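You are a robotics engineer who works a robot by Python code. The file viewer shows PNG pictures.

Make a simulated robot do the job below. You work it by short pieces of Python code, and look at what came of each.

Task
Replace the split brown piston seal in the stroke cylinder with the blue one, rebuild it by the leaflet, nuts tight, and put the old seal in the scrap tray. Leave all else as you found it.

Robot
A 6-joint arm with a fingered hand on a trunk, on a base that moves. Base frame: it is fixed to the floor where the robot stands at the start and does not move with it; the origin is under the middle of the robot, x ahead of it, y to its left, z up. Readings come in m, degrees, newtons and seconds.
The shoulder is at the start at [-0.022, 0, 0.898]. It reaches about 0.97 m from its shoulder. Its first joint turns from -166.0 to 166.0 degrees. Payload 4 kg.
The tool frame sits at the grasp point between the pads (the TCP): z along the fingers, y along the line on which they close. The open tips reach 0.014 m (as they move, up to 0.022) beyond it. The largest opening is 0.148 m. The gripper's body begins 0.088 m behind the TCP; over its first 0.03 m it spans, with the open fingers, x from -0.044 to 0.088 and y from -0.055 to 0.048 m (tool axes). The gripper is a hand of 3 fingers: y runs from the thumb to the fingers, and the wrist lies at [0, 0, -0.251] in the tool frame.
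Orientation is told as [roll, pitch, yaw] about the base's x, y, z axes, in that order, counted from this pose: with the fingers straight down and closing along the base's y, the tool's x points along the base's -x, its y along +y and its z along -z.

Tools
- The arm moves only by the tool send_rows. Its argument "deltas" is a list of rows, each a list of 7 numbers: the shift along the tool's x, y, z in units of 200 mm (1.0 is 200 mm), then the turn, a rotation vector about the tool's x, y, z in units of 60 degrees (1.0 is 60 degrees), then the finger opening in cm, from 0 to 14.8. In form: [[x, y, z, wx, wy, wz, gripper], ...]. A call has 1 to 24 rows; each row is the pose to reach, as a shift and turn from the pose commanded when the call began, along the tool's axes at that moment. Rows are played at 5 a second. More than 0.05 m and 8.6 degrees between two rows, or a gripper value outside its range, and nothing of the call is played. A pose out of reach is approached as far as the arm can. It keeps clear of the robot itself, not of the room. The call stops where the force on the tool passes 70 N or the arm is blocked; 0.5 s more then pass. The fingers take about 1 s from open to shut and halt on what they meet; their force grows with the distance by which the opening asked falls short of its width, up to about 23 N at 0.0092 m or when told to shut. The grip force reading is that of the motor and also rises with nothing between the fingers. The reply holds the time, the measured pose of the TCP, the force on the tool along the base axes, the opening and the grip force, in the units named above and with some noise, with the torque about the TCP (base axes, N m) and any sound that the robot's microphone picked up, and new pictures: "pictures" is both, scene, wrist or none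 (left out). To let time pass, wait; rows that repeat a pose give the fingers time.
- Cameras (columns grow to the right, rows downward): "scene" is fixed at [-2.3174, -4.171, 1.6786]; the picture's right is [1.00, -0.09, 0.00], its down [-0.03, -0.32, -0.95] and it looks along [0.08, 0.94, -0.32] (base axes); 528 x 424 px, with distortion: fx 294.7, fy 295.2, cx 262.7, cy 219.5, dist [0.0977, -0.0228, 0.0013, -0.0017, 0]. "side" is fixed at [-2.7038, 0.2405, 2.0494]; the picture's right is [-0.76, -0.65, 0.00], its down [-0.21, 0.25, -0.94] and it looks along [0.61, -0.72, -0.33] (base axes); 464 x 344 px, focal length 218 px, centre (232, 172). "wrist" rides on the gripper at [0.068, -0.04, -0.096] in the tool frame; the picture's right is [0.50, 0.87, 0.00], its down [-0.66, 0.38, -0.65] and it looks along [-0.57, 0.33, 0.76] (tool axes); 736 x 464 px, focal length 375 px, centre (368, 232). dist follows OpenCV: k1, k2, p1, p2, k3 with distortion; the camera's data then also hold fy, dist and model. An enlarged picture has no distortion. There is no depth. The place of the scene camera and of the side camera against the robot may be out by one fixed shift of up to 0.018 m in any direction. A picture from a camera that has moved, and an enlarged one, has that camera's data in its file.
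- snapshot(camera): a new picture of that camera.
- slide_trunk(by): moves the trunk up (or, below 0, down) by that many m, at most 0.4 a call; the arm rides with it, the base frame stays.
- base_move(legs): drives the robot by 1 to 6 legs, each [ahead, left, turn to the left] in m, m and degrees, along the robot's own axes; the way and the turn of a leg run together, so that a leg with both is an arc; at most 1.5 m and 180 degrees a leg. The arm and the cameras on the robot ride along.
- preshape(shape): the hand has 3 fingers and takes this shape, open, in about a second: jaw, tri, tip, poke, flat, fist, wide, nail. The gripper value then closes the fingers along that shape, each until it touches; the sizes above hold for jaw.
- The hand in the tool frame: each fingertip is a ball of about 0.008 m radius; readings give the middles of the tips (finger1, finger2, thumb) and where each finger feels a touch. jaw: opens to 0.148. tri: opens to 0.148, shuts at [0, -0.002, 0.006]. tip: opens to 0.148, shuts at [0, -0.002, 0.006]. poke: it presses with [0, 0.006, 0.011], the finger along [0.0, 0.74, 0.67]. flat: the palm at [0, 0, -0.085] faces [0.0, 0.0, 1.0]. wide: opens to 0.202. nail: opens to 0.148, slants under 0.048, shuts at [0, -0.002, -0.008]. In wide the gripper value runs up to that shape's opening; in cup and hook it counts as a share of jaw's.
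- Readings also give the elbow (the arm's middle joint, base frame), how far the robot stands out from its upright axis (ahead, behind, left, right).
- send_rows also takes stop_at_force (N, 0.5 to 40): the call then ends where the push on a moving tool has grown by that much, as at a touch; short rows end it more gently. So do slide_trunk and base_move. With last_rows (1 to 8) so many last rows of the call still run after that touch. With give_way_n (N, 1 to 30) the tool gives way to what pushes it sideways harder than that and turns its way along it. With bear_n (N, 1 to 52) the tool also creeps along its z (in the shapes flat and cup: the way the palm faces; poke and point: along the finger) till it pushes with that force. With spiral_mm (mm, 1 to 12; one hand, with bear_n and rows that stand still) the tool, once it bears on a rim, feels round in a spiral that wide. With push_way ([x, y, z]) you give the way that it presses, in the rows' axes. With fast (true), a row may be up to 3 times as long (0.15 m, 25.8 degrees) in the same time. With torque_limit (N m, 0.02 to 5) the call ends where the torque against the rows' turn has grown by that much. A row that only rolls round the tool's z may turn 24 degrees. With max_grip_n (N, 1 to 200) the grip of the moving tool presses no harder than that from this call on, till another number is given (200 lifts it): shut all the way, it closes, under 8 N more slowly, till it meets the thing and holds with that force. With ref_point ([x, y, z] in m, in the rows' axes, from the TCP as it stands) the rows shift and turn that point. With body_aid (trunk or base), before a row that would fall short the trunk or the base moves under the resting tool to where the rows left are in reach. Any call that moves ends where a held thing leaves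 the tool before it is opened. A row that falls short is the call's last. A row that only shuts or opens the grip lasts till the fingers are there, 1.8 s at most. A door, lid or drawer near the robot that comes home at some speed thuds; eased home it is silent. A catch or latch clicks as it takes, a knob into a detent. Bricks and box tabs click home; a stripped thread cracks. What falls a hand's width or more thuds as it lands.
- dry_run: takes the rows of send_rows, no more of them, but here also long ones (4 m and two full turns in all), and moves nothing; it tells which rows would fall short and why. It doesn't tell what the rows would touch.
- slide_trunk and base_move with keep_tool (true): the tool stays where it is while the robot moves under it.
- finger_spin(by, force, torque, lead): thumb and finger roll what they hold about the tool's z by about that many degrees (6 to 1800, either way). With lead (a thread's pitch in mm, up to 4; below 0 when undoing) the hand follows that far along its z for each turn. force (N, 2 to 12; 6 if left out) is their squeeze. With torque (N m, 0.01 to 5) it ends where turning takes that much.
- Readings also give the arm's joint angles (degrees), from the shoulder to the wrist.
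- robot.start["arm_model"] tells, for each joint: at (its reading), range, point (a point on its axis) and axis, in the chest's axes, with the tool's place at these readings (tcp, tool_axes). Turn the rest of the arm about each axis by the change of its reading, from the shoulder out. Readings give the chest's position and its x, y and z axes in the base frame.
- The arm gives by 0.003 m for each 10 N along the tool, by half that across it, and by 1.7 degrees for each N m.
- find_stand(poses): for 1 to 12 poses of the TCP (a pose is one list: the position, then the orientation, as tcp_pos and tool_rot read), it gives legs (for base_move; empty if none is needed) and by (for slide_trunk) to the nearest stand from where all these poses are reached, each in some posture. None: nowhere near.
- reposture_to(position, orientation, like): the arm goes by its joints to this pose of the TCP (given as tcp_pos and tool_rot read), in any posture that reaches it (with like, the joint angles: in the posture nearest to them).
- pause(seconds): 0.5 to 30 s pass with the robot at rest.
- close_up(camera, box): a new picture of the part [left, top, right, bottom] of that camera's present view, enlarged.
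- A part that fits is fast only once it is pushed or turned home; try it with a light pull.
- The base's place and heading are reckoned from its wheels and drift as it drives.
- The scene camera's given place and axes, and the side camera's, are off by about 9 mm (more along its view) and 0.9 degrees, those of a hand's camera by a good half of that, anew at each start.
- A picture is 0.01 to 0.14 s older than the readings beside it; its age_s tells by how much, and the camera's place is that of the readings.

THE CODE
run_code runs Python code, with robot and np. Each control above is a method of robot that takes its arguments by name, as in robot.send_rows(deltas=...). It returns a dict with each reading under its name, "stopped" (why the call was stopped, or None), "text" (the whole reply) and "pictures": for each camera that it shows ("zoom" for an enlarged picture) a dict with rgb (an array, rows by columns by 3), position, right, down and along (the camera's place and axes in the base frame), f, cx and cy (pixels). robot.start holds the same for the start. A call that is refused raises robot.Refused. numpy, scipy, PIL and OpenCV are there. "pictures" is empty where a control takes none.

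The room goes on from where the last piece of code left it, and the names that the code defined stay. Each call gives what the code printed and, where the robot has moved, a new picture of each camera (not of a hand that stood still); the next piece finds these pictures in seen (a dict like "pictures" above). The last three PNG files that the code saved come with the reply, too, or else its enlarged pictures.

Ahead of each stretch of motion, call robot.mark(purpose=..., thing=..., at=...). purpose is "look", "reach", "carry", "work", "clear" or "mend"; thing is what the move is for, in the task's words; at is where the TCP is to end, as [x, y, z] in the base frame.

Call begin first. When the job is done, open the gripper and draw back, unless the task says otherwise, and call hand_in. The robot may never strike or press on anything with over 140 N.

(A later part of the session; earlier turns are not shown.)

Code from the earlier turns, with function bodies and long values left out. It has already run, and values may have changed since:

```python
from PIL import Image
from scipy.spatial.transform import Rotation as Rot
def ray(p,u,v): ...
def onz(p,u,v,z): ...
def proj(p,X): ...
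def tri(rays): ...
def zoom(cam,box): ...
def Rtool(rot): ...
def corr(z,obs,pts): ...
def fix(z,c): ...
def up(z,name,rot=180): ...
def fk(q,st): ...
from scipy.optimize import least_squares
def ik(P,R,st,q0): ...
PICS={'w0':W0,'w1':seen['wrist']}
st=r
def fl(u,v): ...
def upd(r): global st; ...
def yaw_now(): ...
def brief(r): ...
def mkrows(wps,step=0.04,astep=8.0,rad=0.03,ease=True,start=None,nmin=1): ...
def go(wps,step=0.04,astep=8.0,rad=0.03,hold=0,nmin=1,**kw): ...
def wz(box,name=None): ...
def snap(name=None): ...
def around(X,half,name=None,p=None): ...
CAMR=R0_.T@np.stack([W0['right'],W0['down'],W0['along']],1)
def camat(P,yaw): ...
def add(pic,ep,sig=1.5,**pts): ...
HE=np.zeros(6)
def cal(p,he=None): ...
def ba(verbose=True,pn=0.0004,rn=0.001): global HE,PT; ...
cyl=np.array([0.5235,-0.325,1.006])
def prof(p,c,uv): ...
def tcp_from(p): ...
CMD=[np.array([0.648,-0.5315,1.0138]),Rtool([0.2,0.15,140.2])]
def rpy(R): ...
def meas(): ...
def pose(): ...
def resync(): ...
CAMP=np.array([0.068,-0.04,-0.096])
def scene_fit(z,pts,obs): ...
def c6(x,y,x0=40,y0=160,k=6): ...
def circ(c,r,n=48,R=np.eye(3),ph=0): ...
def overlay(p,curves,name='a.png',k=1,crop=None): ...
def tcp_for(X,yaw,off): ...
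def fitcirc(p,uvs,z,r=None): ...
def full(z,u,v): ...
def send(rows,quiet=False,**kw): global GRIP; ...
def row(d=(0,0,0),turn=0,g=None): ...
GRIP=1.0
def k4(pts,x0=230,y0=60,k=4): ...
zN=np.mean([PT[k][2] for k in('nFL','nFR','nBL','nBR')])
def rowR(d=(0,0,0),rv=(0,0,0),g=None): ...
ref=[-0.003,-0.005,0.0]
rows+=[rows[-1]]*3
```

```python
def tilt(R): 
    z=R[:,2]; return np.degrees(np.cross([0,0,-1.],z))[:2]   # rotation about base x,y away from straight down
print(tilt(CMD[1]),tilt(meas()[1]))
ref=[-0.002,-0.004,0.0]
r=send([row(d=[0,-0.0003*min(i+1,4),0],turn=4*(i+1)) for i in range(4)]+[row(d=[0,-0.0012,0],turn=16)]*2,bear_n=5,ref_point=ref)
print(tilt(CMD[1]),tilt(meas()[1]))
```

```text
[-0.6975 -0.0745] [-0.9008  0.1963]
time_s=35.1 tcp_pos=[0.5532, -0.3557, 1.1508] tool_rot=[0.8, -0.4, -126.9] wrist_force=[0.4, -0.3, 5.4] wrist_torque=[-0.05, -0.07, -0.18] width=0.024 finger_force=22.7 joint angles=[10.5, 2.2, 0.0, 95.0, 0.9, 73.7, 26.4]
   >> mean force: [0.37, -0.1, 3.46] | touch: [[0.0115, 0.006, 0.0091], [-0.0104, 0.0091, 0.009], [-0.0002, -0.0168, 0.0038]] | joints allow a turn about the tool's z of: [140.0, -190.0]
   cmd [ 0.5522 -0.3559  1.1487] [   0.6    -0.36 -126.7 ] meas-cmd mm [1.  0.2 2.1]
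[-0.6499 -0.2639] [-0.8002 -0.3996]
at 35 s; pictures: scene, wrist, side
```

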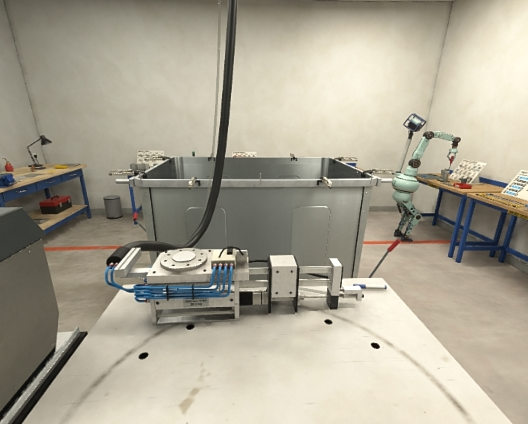

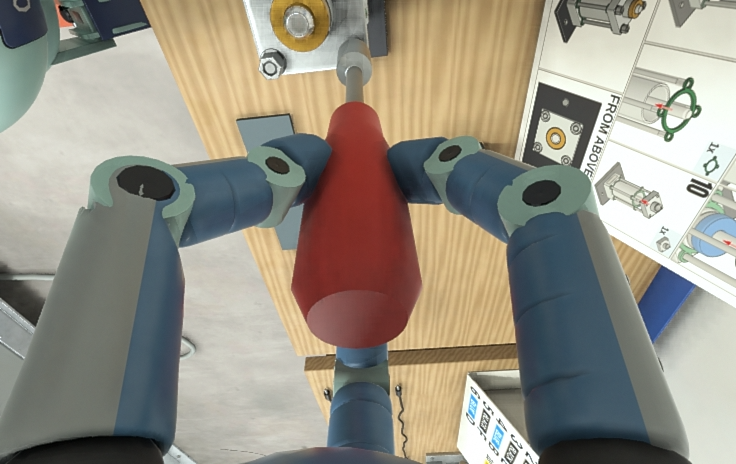

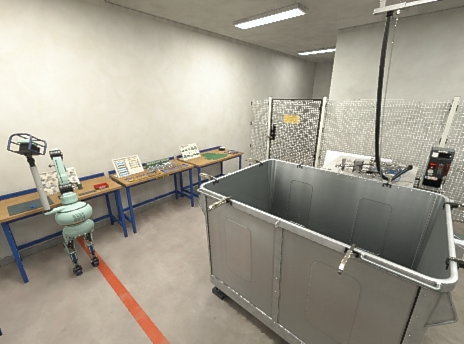

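```python
a=wz([300,0,424,78],'c11')
im=np.hstack([PICS[k]['rgb'][210:460,200:460] for k in('c10','c11')])
Image.fromarray(im).resize((1560,750),Image.BICUBIC).save('a.png')
b=wz([270,240,440,360]); Image.fromarray(b['rgb']).save('b.png')
```

```text
at 35 s; pictures: a.png, b.png
```

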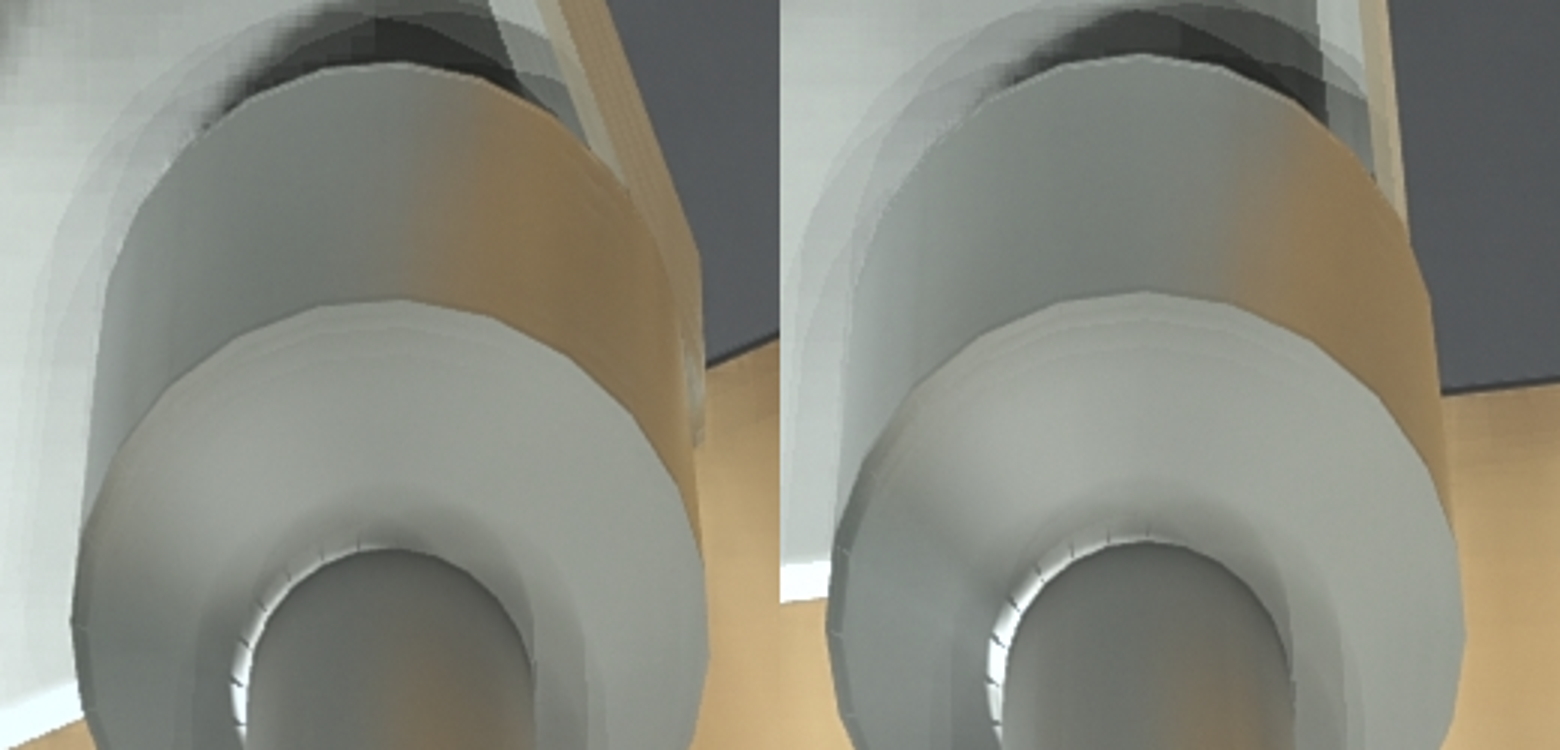

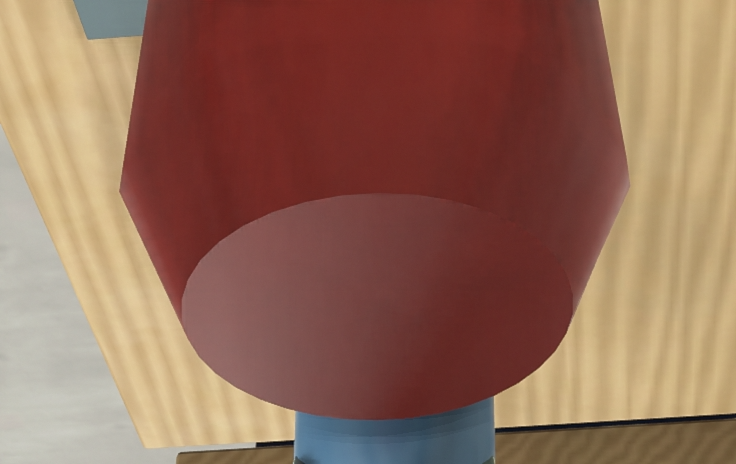

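```python
ref=[-0.002,-0.005,0.0]
t0=tilt(CMD[1])
rows=[]
for i in range(7):
    a_=7.5*(i+1); k=min(1,(i+1)/4)
    Rn=Rot.from_rotvec(np.radians([0,0,a_])).as_matrix()@Rot.from_rotvec(np.radians([-t0[0]*k,-t0[1]*k,0])).as_matrix()@CMD[1]
    rows.append([0,0,0]+[float(x) for x in Rot.from_matrix(CMD[1].T@Rn).as_rotvec()/np.radians(60)]+[GRIP])
rows+=[rows[-1]]*2
r=send(rows,bear_n=4,ref_point=[-0.002,-0.005,0.149])
print(tilt(CMD[1]),tilt(meas()[1]))
a=wz([300,0,424,78],'c12'); b=zoom('scene',[440,160,460,176])
```

```text
time_s=37.2 tcp_pos=[0.5538, -0.3529, 1.1492] tool_rot=[0.3, 0.3, -74.5] wrist_force=[0.5, 1.0, 0.5] wrist_torque=[0.13, -0.08, -0.03] width=0.0239 finger_force=22.9 joint angles=[10.9, 2.4, 0.0, 95.1, 2.2, 73.8, -26.7]
   >> mean force: [0.4, 0.91, -0.75] | touch: [[0.0115, 0.0074, 0.009], [-0.0125, 0.0065, 0.0084], [0.0, -0.0167, 0.0039]] | joints allow a turn about the tool's z of: [190.0, -140.0]
   cmd [ 0.552  -0.3529  1.1486] [  0.   -0.  -74.2] meas-cmd mm [1.8 0.  0.6]
[-0. -0.] [ 0.3693 -0.2089]
at 37 s; pictures: scene, wrist, side, 112_zoom.png, 113_zoom.png
```

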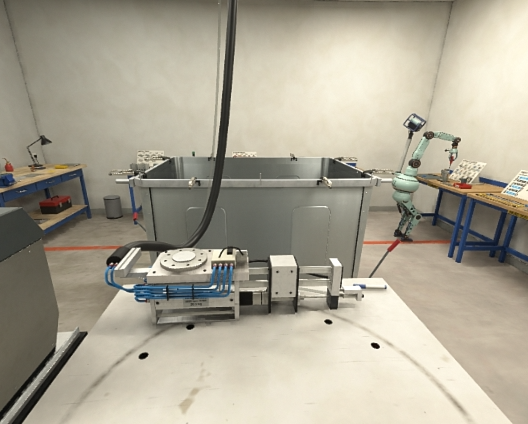

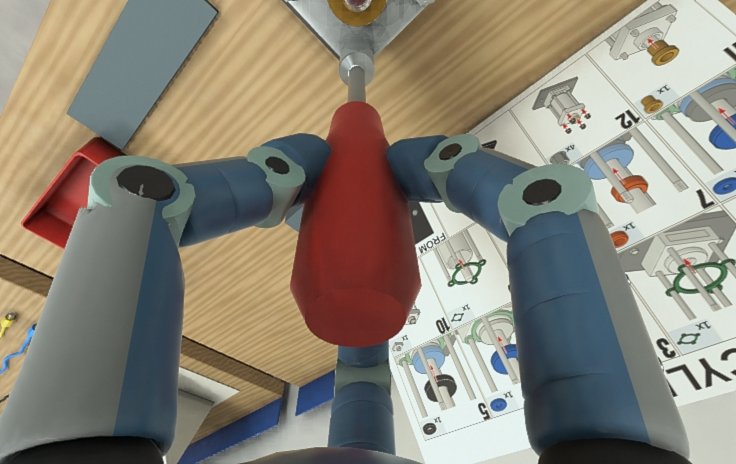

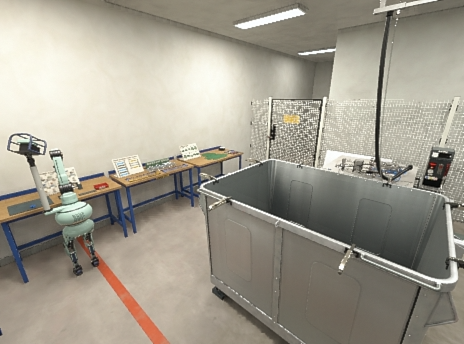

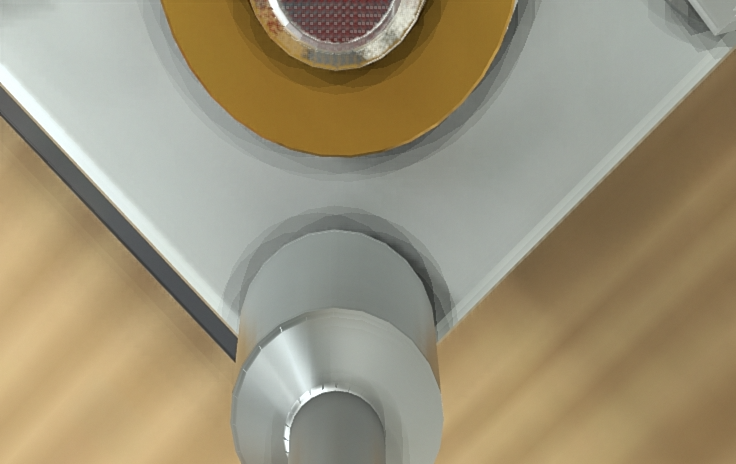

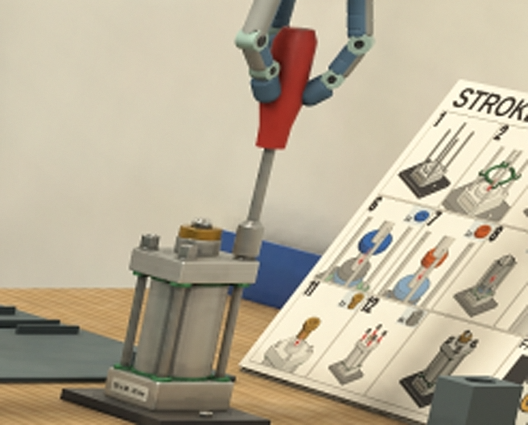

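```python
NUT={k:np.r_[PT[k][:2],zN] for k in('nFL','nFR','nBL','nBR')}
SOCK=np.array([-0.002,-0.005,0.1492])
P=CMD[0].copy(); Y=-157.5
T=tcp_for(NUT['nBL']+[0,0,0.003],Y,SOCK)
robot.mark(purpose='work',thing='back left nut',at=list(T))
r=go([(P+[0,0,0.018],None),(P+[0.003,0.008,0.033],-85),(T+[0.003,-0.008,0.022],-150),(T+[0,0,0.010],Y),(T,Y)],step=0.012,rad=0.008,hold=1)
def sockpic(name):
    a=wz([300,0,424,78],name); Image.fromarray(a['rgb'][160:400,210:470]).resize((1040,960),Image.BICUBIC).save('a.png')
sockpic('c13')
```

```text
time_s=40.5 tcp_pos=[0.5542, -0.3045, 1.1594] tool_rot=[0.0, 0.1, -157.5] wrist_force=[-0.2, 0.2, -1.3] wrist_torque=[0.01, 0.0, 0.01] width=0.0236 finger_force=23.0 joint angles=[3.8, 1.4, 0.0, 94.5, 0.8, 75.3, 63.7]
   >> touch: [[0.0106, 0.0084, 0.0077], [-0.0117, 0.0056, 0.0084], [0.0001, -0.0173, 0.0038]] | joints allow a turn about the tool's z of: [100.0, -230.0]
   cmd [ 0.5531 -0.3052  1.1601] [   0.     0.  -157.5] meas-cmd mm [ 1.1  0.7 -0.7]
at 40 s; pictures: scene, wrist, side, a.png
```

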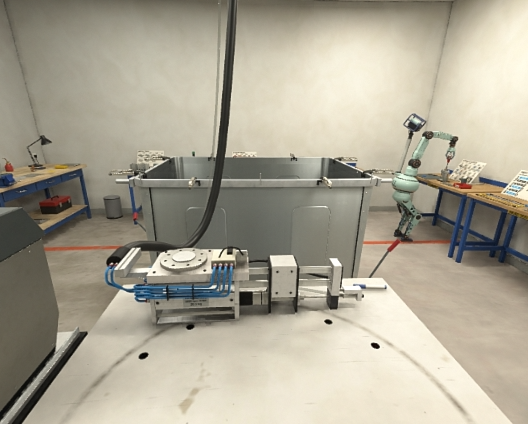

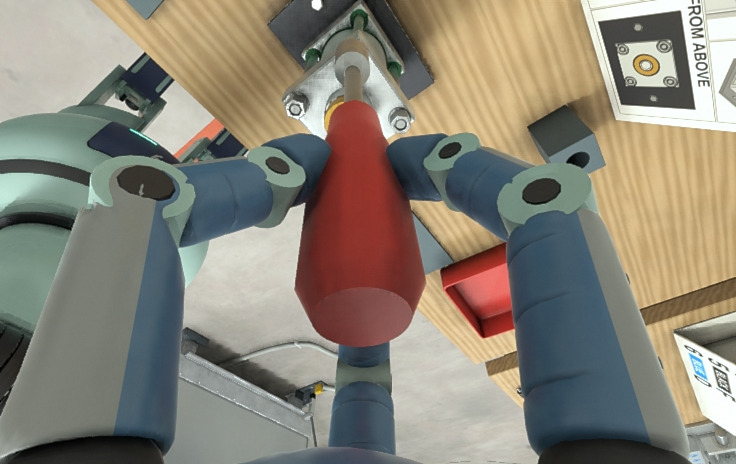

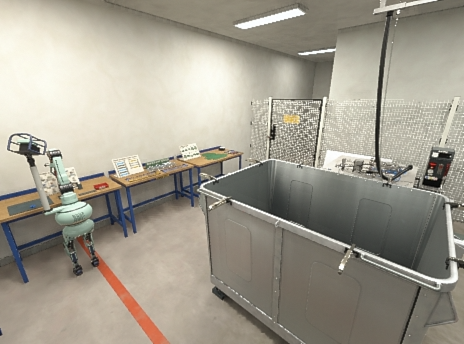

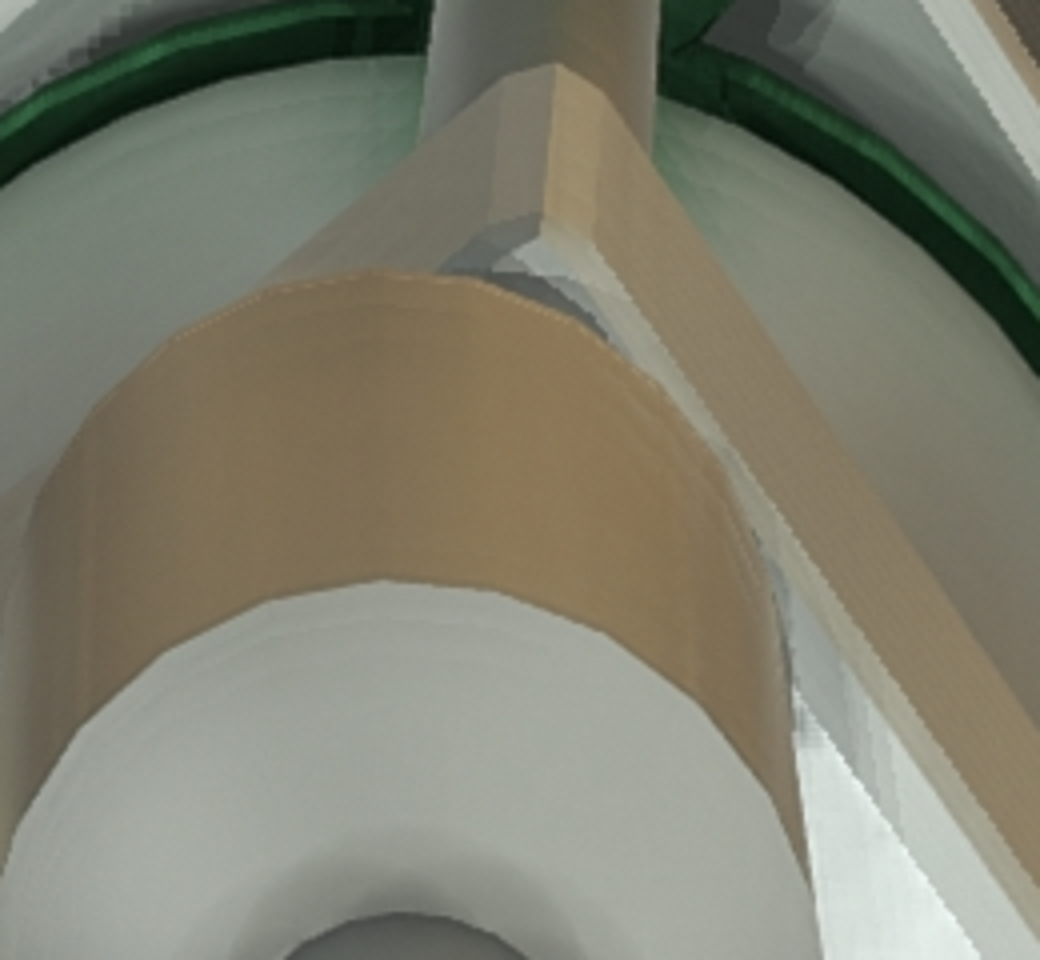

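```python
a=wz([270,20,430,140],'e13'); b=zoom('scene',[440,160,460,176]); PICS['s13']=b
```

```text
at 40 s; pictures: 118_zoom.png, 119_zoom.png
```

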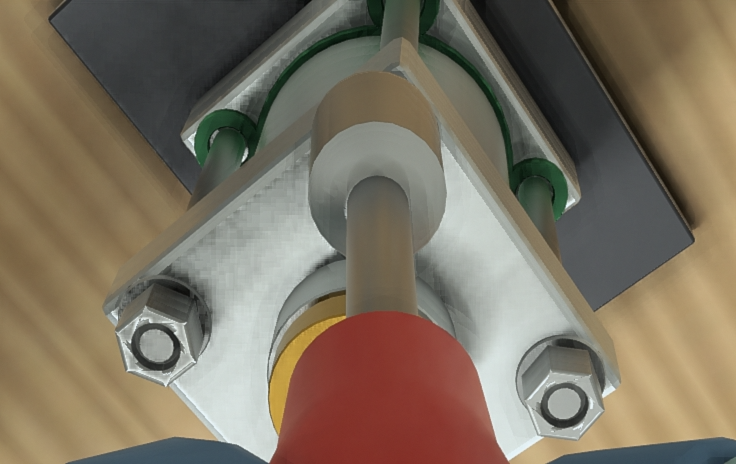

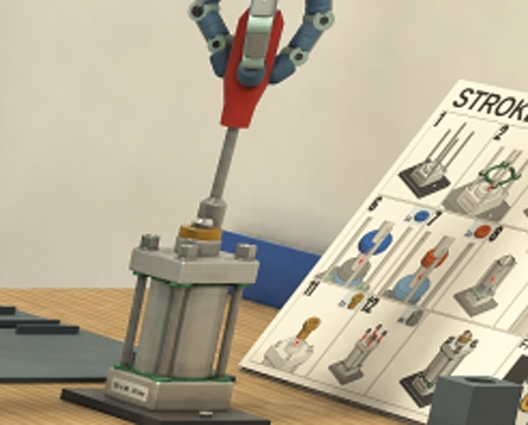

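```python
def refine(p,obs,pn=0.001,rn=0.002,sig=1.0,quiet=False):
    """returns the he vector (mount + view correction) that best fits known points"""
    def f(x):
        q=cal(p,HE+x); return np.r_[np.concatenate([(proj(q,PT[k] if isinstance(k,str) else np.array(k))-uv)/sig for k,uv in obs]),x[:3]/pn,x[3:]/rn]
    o=least_squares(f,np.zeros(6),x_scale=0.001)
    if not quiet: print('refine',o.x.round(4),o.fun[:-6].round(1))
    return HE+o.x
def toolcam(p):
    """the calibrated camera of picture p in the tool frame"""
    q=dict(p); q['position']=CAMP.copy(); q['right'],q['down'],q['along']=CAMR.T; return cal(q)
def true_tcp(p,he):
    q=cal(p,he); t=toolcam(p)
    A=np.stack([q['right'],q['down'],q['along']],1); B=np.stack([t['right'],t['down'],t['along']],1)
    R=A@B.T; return q['position']-R@t['position'],R
he=refine(PICS['e13'],[('nFL',(155,347)),('nBR',(565,405)),('plBR',(694,240)),('plFL',(50,21))])
Pt,Rt=true_tcp(PICS['e13'],he); print('true tcp',Pt,rpy(Rt),'cmd',CMD[0])
so=fitcirc(toolcam(PICS['c13']),k4([(35,497),(92,410),(172,340),(268,289),(375,269),(480,280),(580,320),(660,385),(725,470)],210,160),0.1495)
print(so); SOCK=np.r_[so[0][:2],0.1495]
print('socket-nut',Pt+Rt@SOCK-NUT['nBL'])
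GC=np.array([-0.0005,-0.0026,0.006]); ax=SOCK-GC; ax/=np.linalg.norm(ax); print(np.degrees(np.arccos(ax[2])))
h=wz([285,250,435,355],'h13'); Image.fromarray(h['rgb']).save('a.png')
```

```text
refine [-0.0013  0.0004  0.0008  0.0005 -0.0014  0.0036] [ 0.8  0.6 -1.6 -0.2  0.5  1.2  0.3 -1.5]
true tcp [ 0.5547 -0.3044  1.1601] [   0.0182    0.1554 -157.7596] cmd [ 0.5531 -0.3052  1.1601]
(array([-0.0015, -0.0087,  0.0103]), 8.539977489046592e-05)
socket-nut [0.001  0.0044 0.0027]
2.4498690172553803
at 40 s; pictures: a.png
```

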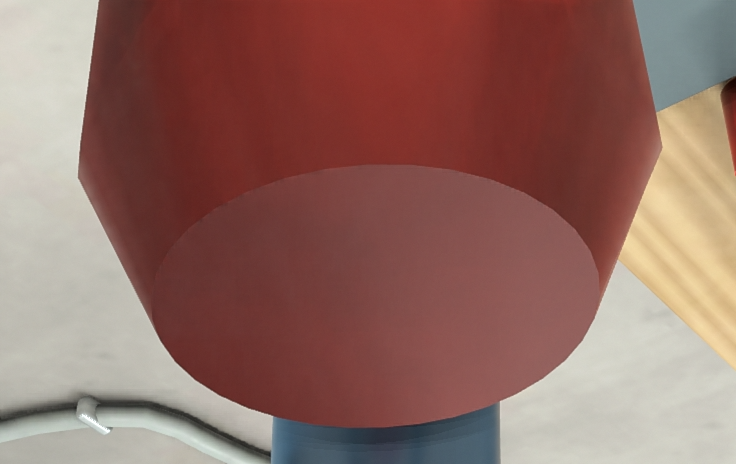

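```python
CMD[0]=np.array([0.5545,-0.3044,1.1601])
def rows_to(poses,g=None):
    P0,R0=pose()
    return [[float(x) for x in list(R0.T@(P-P0)/0.2)+list(Rot.from_matrix(R0.T@R).as_rotvec()/np.radians(60))+[GRIP if g is None else g]] for P,R in poses]
def drvpose(X,yaw):
    ax=SOCK-GC; ax/=np.linalg.norm(ax)
    A=Rot.from_rotvec(np.cross(ax,[0,0,1.])).as_matrix()
    R=Rtool([0,0,yaw])@A
    return np.array(X)-R@SOCK,R
def blend(a,b,t):
    return a[0]*(1-t)+b[0]*t, a[1]@Rot.from_rotvec(t*Rot.from_matrix(a[1].T@b[1]).as_rotvec()).as_matrix()
T=drvpose(NUT['nBL']+[0,0,0.0015],-157.5)
r=send(rows_to([blend(pose(),T,t) for t in(0.5,1,1)]))
sockpic('c14')
```

```text
time_s=41.3 tcp_pos=[0.5514, -0.3034, 1.1583] tool_rot=[2.2, 0.4, -157.5] wrist_force=[-0.1, -0.2, -0.6] wrist_torque=[-0.03, 0.0, -0.02] width=0.0236 finger_force=23.4 joint angles=[2.4, 0.0, 0.0, 96.5, -1.5, 73.4, 65.7]
   >> touch: [[0.0115, 0.0092, 0.0084], [-0.0122, 0.0064, 0.0083], [-0.0004, -0.0164, 0.0047]] | joints allow a turn about the tool's z of: [100.0, -230.0]
   cmd [ 0.5507 -0.3033  1.1591] [   2.41    0.42 -157.49] meas-cmd mm [ 0.7 -0.1 -0.8]
at 41 s; pictures: scene, wrist, side, a.png
```

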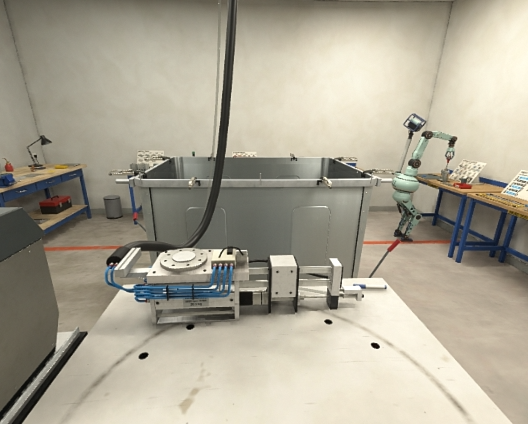

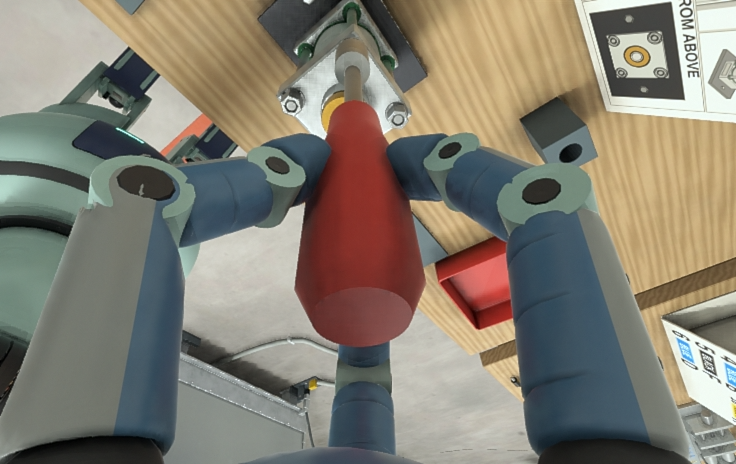

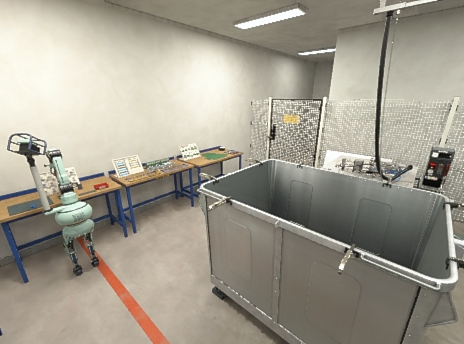

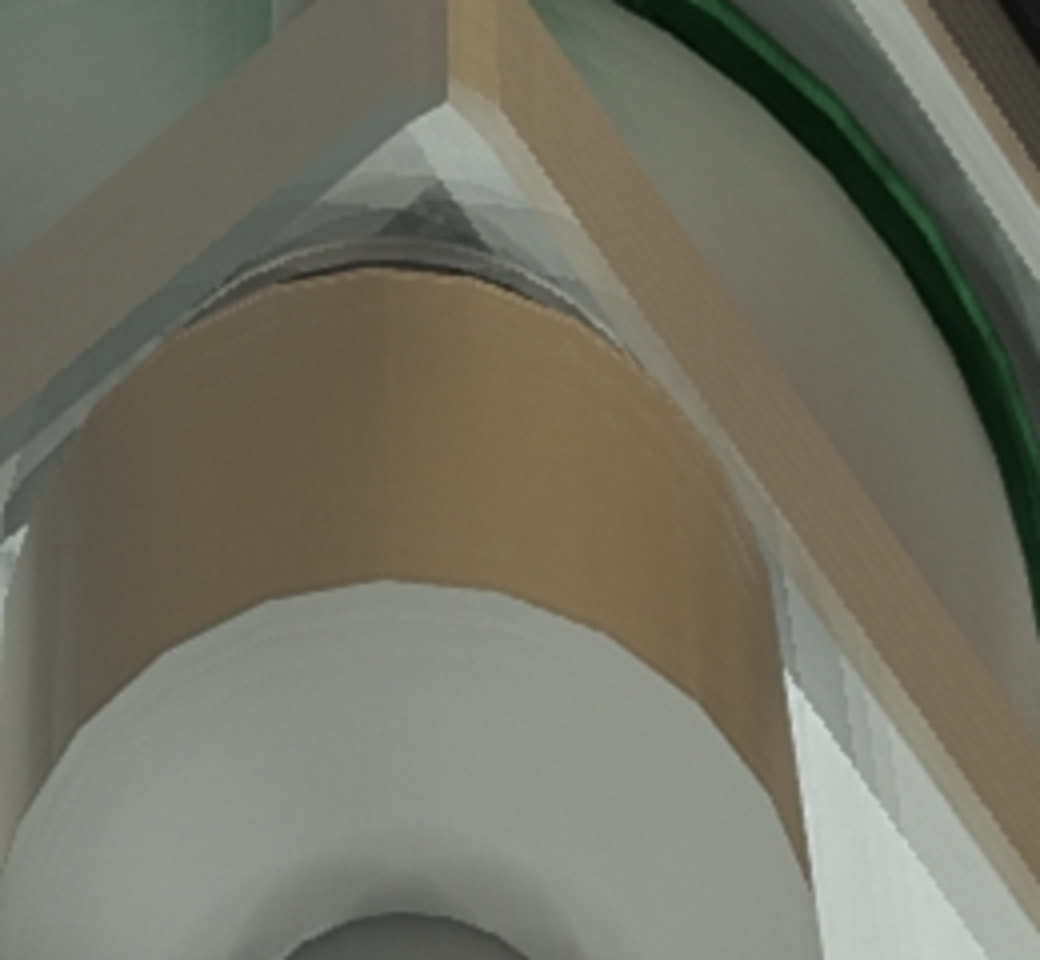

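```python
def turn_rows(angles):
    return [[0,0,0]+[float(x) for x in CMD[1].T@np.array([0,0,a/60.])]+[GRIP] for a in angles]
def dturn(angles,n=4,**kw):
    pw=[float(x) for x in CMD[1].T@np.array([0,0,-1.])]
    return send(turn_rows(angles),bear_n=n,push_way=pw,ref_point=[float(x) for x in SOCK],**kw)
r=dturn([0,0,1,2,3,4,5,6,7,8,9,9,9])
sockpic('c15')
```

```text
time_s=44.2 tcp_pos=[0.5504, -0.3032, 1.1488] tool_rot=[2.3, 0.4, -148.7] wrist_force=[-0.3, -0.1, 0.0] wrist_torque=[-0.03, 0.01, -0.08] width=0.0238 finger_force=23.1 joint angles=[2.4, 0.1, 0.0, 97.9, -1.5, 71.6, 56.9]
   >> mean force: [-0.05, -0.39, 1.09] | touch: [[0.0103, 0.0069, 0.0073], [-0.0111, 0.0085, 0.0074], [0.0004, -0.017, 0.0039]] | joints allow a turn about the tool's z of: [110.0, -230.0]
   cmd [ 0.551  -0.3031  1.1483] [   2.41    0.42 -148.49] meas-cmd mm [-0.6 -0.1  0.5]
at 44 s; pictures: scene, wrist, side, a.png
```

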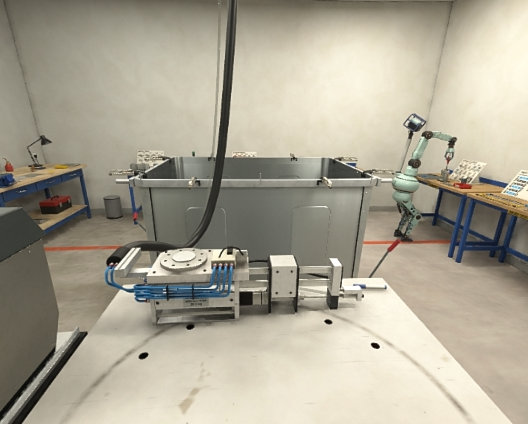

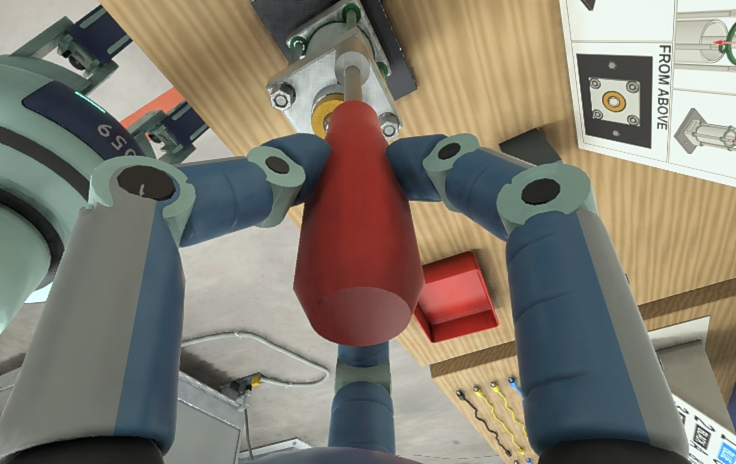

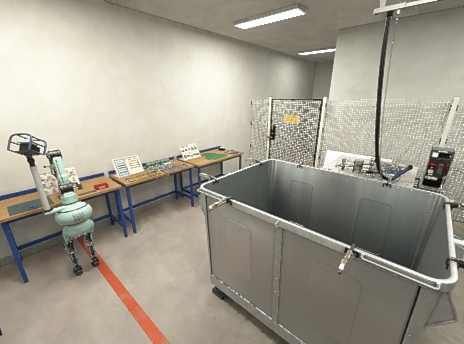

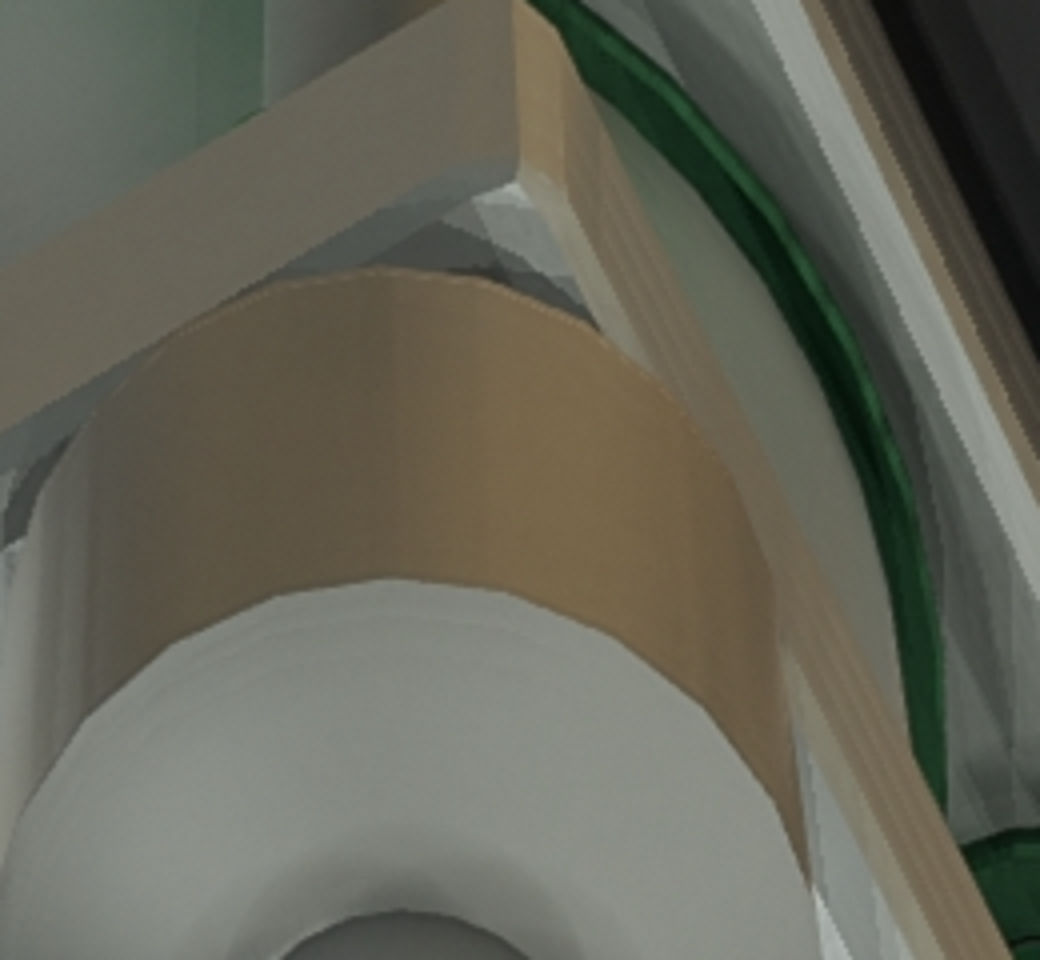

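```python
r=dturn([3,6,8,8],n=2)
r=dturn(list(np.linspace(7.5,67,9)),n=2)
def hop(k,yaw,hover=0.0015,clear=0.024):
    P,R=pose(); S=P+R@SOCK; y0=rpy(R)[2]; y1=y0+(yaw-y0+180)%360-180
    N=NUT[k]; out=lambda X:(X[:2]-cyl[:2])/np.linalg.norm(X[:2]-cyl[:2])
    mid=(S+N)/2; bow=np.r_[out(mid)*0.004,0] if np.linalg.norm(mid[:2]-cyl[:2])>0.01 else np.zeros(3)
    ps=[(P+[0,0,0.006],R),(P+[0,0,0.015],R)]
    n=max(6,int(np.ceil(abs(y1-y0)/7.8))+1)
    for i in range(1,n+1):
        t=i/n; s_=t*t*(3-2*t); X=S*(1-s_)+N*s_+bow*np.sin(np.pi*t); X[2]=zN+0.009+(clear-0.009)*np.sin(np.pi*t)**0.7
        ps.append(drvpose(X,y0+(y1-y0)*min(1,i/(n-1))))
    ps+=[drvpose(N+[0,0,0.004],y1),drvpose(N+[0,0,hover],y1),drvpose(N+[0,0,hover],y1)]
    robot.mark(purpose='work',thing={'nFL':'front left nut','nFR':'front right nut','nBL':'back left nut','nBR':'back right nut'}[k],at=[float(x) for x in ps[-1][0]])
    return send(rows_to(ps))
cyl=np.mean(list(NUT.values()),0)
r=hop('nFL',-157.5,hover=0.003)
sockpic('c16'); a=wz([270,0,430,120],'e16'); Image.fromarray(a['rgb']).save('b.png')
```

```text
time_s=45.4 tcp_pos=[0.5503, -0.3027, 1.1491] tool_rot=[2.4, 0.2, -140.9] wrist_force=[0.2, 0.4, 0.2] wrist_torque=[-0.17, 0.0, -0.24] width=0.0236 finger_force=22.8 joint angles=[2.4, 0.0, 0.0, 98.1, -1.4, 71.4, 49.3]
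   >> touch: [[0.0124, 0.0062, 0.009], [-0.0107, 0.0088, 0.0097], [-0.0005, -0.0166, 0.004]] | joints allow a turn about the tool's z of: [120.0, -220.0]
   cmd [ 0.5512 -0.3029  1.1486] [   2.41    0.42 -140.49] meas-cmd mm [-0.9  0.2  0.5]
time_s=47.6 tcp_pos=[0.5531, -0.3003, 1.149] tool_rot=[2.3, 0.6, -73.7] wrist_force=[0.7, 0.0, 1.8] wrist_torque=[0.05, -0.09, -0.08] width=0.0233 finger_force=23.1 joint angles=[4.1, -0.1, 0.0, 98.2, 2.2, 71.1, -20.9]
   >> touch: [[0.0112, 0.0075, 0.0084], [-0.0106, 0.0079, 0.0078], [0.0, -0.0165, 0.0042]] | joints allow a turn about the tool's z of: [190.0, -150.0]
   cmd [ 0.5515 -0.3002  1.148 ] [  2.41   0.42 -73.49] meas-cmd mm [ 1.6 -0.1  1. ]
time_s=51.1 tcp_pos=[0.4982, -0.3025, 1.1603] tool_rot=[2.3, 0.2, -157.4] wrist_force=[0.1, 0.1, -0.1] wrist_torque=[0.0, 0.0, 0.02] width=0.0229 finger_force=23.1 joint angles=[2.4, -7.8, 0.0, 105.5, -1.7, 72.3, 65.7]
   >> touch: [[0.0109, 0.0079, 0.008], [-0.012, 0.006, 0.0081], [0.0, -0.0167, 0.0036]] | joints allow a turn about the tool's z of: [100.0, -230.0]
   cmd [ 0.4984 -0.3019  1.1606] [   2.41    0.42 -157.49] meas-cmd mm [-0.2 -0.6 -0.3]
at 51 s; pictures: scene, wrist, side, a.png, b.png
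```

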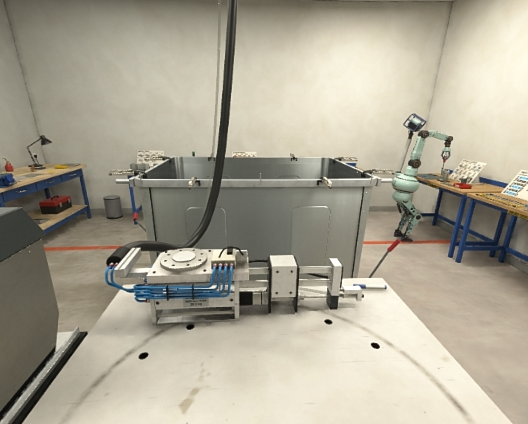

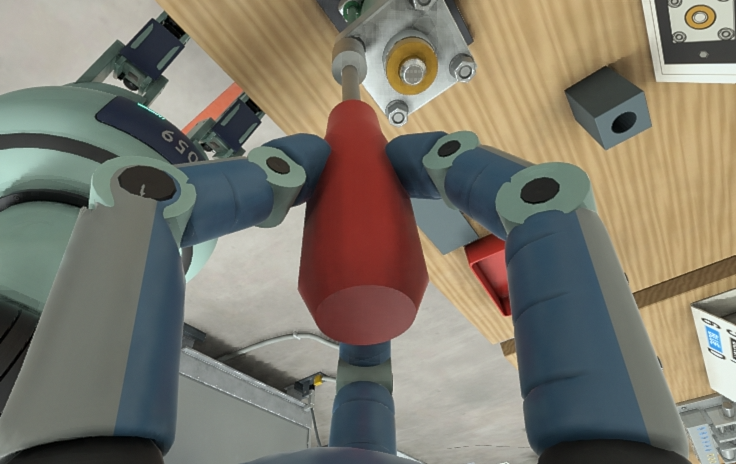

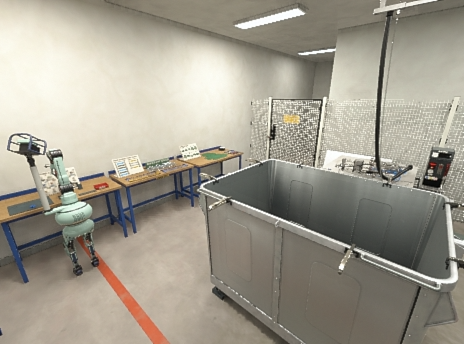

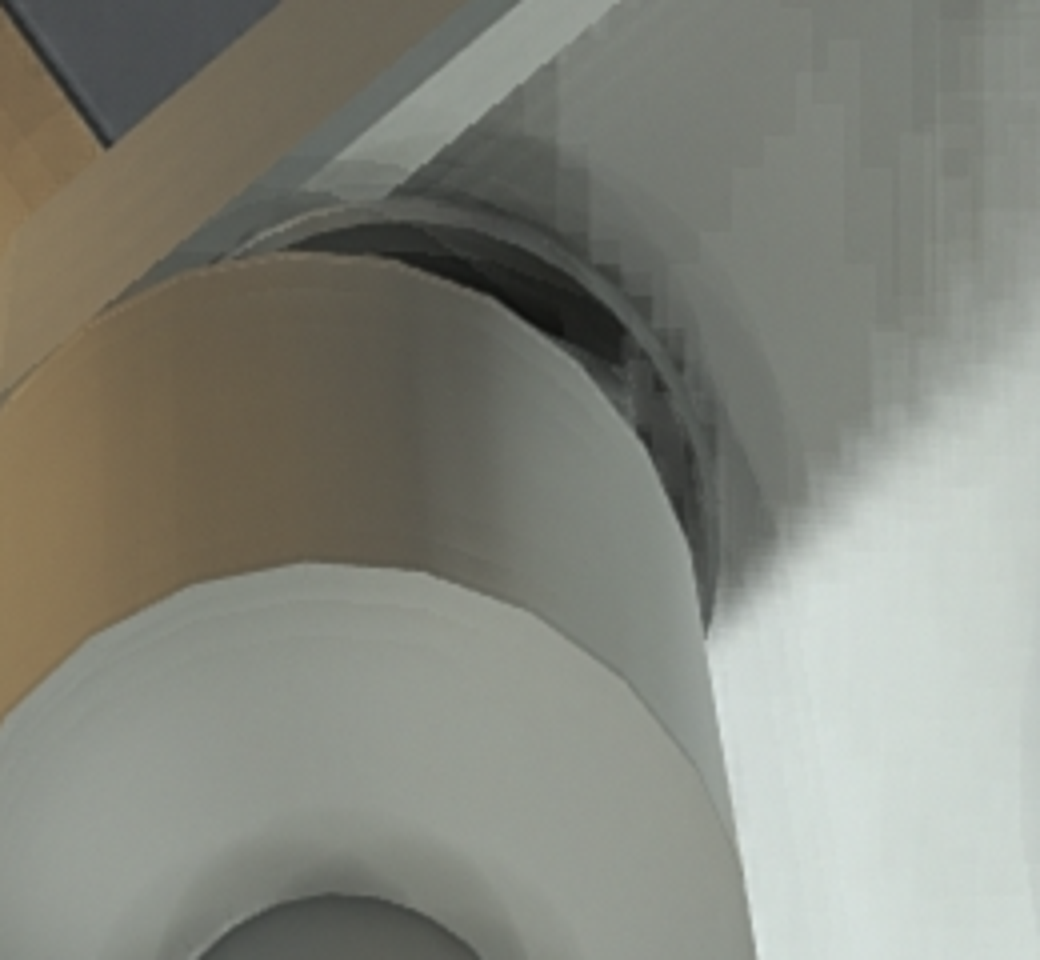

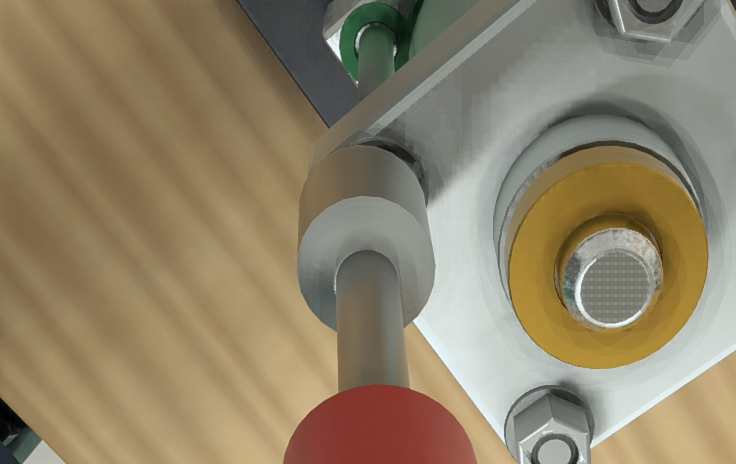

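```python
def centre(name,sock_pts,flange_pts,yaw,hover=0.001,x0=210,y0=160):
    global SOCK
    p=PICS[name]; q=cal(p); Pt,Rt=true_tcp(p,HE)
    so=fitcirc(toolcam(p),k4(sock_pts,x0,y0),0.1495,0.0103); SOCK=np.r_[so[0][:2],0.1495]
    f=fitcirc(q,k4(flange_pts,x0,y0),zN-0.011,0.0085)
    off=(Pt+Rt@SOCK)[:2]-f[0]
    ax=SOCK-GC; print('SOCK',SOCK,so[1],'flange',f,'off mm',off*1000,'tilt',np.degrees(np.arccos(ax[2]/np.linalg.norm(ax))))
    S=CMD[0]+CMD[1]@SOCK
    return drvpose([S[0]-off[0],S[1]-off[1],zN+hover],yaw)
T=centre('c16',[(10,395),(92,322),(190,272),(295,252),(400,262),(497,298),(580,360),(645,445),(690,545)],[(235,253),(310,213),(400,200),(500,217),(600,277),(670,360),(712,470),(718,560)],-156.5)
r=send(rows_to([blend(pose(),T,t) for t in(0.5,1,1)]))
sockpic('c17')
```

```text
SOCK [-0.0021 -0.0106  0.1495] 9.149451056705837e-05 flange (array([ 0.4972, -0.3002]), 3.546573372225324e-05) off mm [-1.3449  1.9825] tilt 3.2404492898962016
time_s=52.2 tcp_pos=[0.4989, -0.3028, 1.1605] tool_rot=[3.0, 0.6, -156.3] wrist_force=[0.0, 0.3, -1.2] wrist_torque=[0.0, -0.01, 0.02] width=0.0234 finger_force=22.3 joint angles=[2.2, -8.2, 0.0, 106.2, -2.1, 71.4, 65.0]
   >> touch: [[0.0109, 0.0083, 0.0083], [-0.0114, 0.0076, 0.0073], [-0.0003, -0.0172, 0.0047]] | joints allow a turn about the tool's z of: [100.0, -230.0]
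   cmd [ 0.4985 -0.3023  1.1588] [   3.17    0.65 -156.48] meas-cmd mm [ 0.4 -0.5  1.7]
at 52 s; pictures: scene, wrist, side, a.png
```

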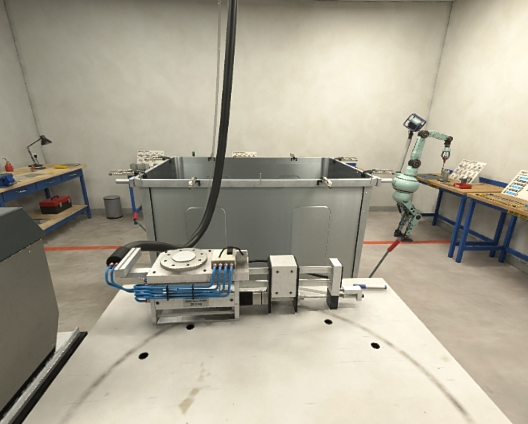

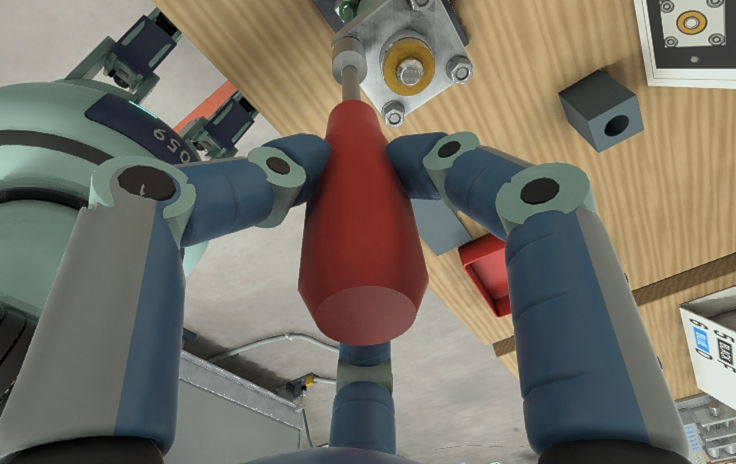

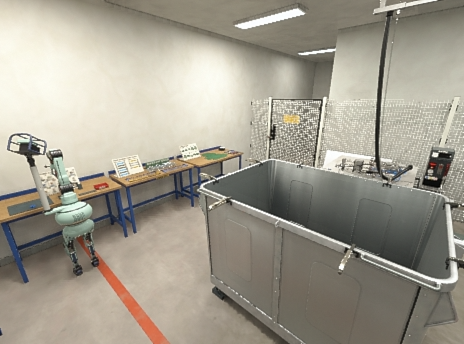

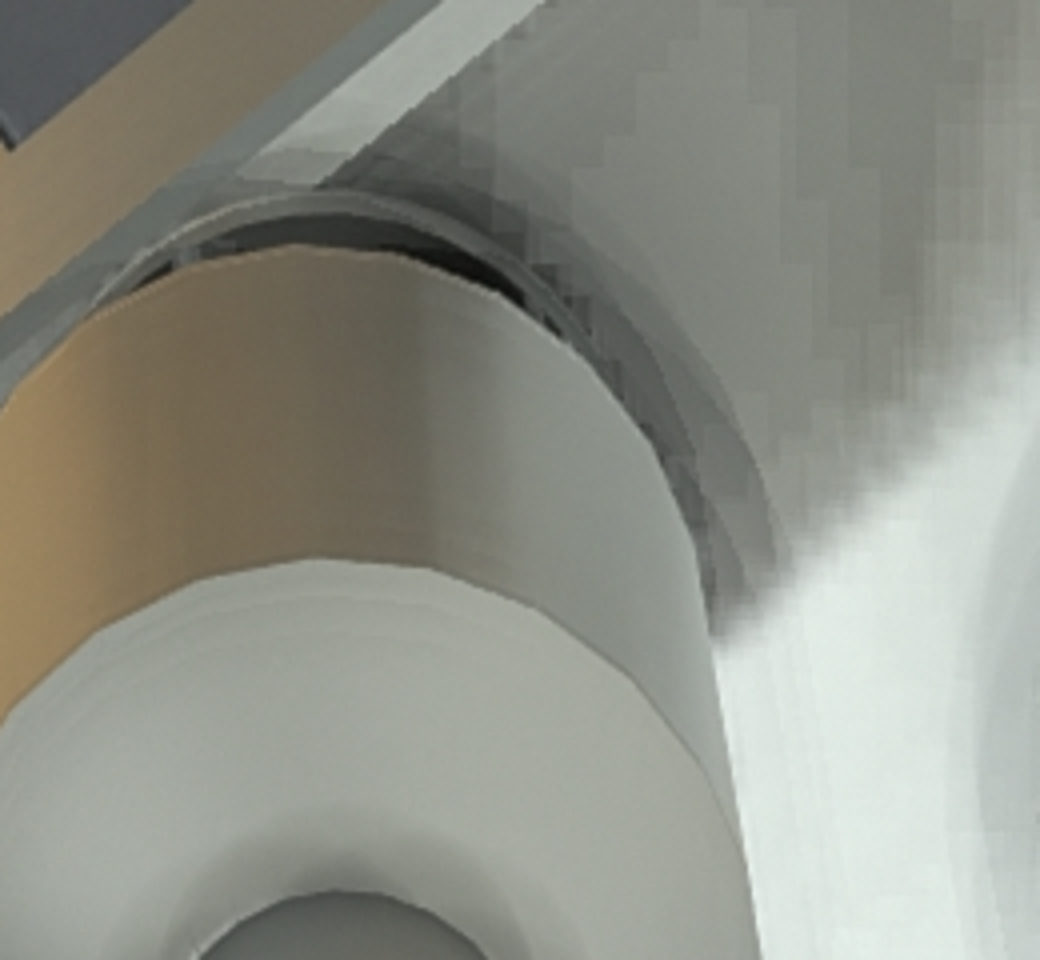

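```python
T=centre('c17',[(10,393),(92,318),(190,268),(300,245),(405,255),(502,293),(585,358),(650,440),(695,540)],[(105,288),(170,232),(240,200),(320,189),(410,202),(500,245),(570,310)],-156.5,hover=0.0005)
r=send(rows_to([T]),quiet=True)
z0=st['tcp_pos'][2]
r=dturn([0,0,1,2,3,4,5,6,7,8,8,8])
print('sank',z0-st['tcp_pos'][2])
```

```text
SOCK [-0.002  -0.0105  0.1495] 7.587971296450433e-05 flange (array([ 0.4984, -0.2994]), 2.89574282239264e-05) off mm [-0.1574  0.3262] tilt 3.2223392561802733
time_s=55.0 tcp_pos=[0.4982, -0.3009, 1.15] tool_rot=[3.1, 0.3, -148.8] wrist_force=[-0.7, -0.5, 1.5] wrist_torque=[-0.03, 0.03, -0.07] width=0.0228 finger_force=22.7 joint angles=[2.1, -8.0, 0.0, 107.7, -2.3, 69.4, 57.5]
   >> mean force: [-0.11, -0.29, 1.75] | touch: [[0.0125, 0.0081, 0.0072], [-0.0109, 0.008, 0.0073], [0.0005, -0.0164, 0.0038]] | joints allow a turn about the tool's z of: [110.0, -230.0]
   cmd [ 0.499  -0.3024  1.1491] [   3.17    0.58 -148.48] meas-cmd mm [-0.8  1.5  0.9]
sank 0.010500000000000176
at 55 s; pictures: scene, wrist, side
```

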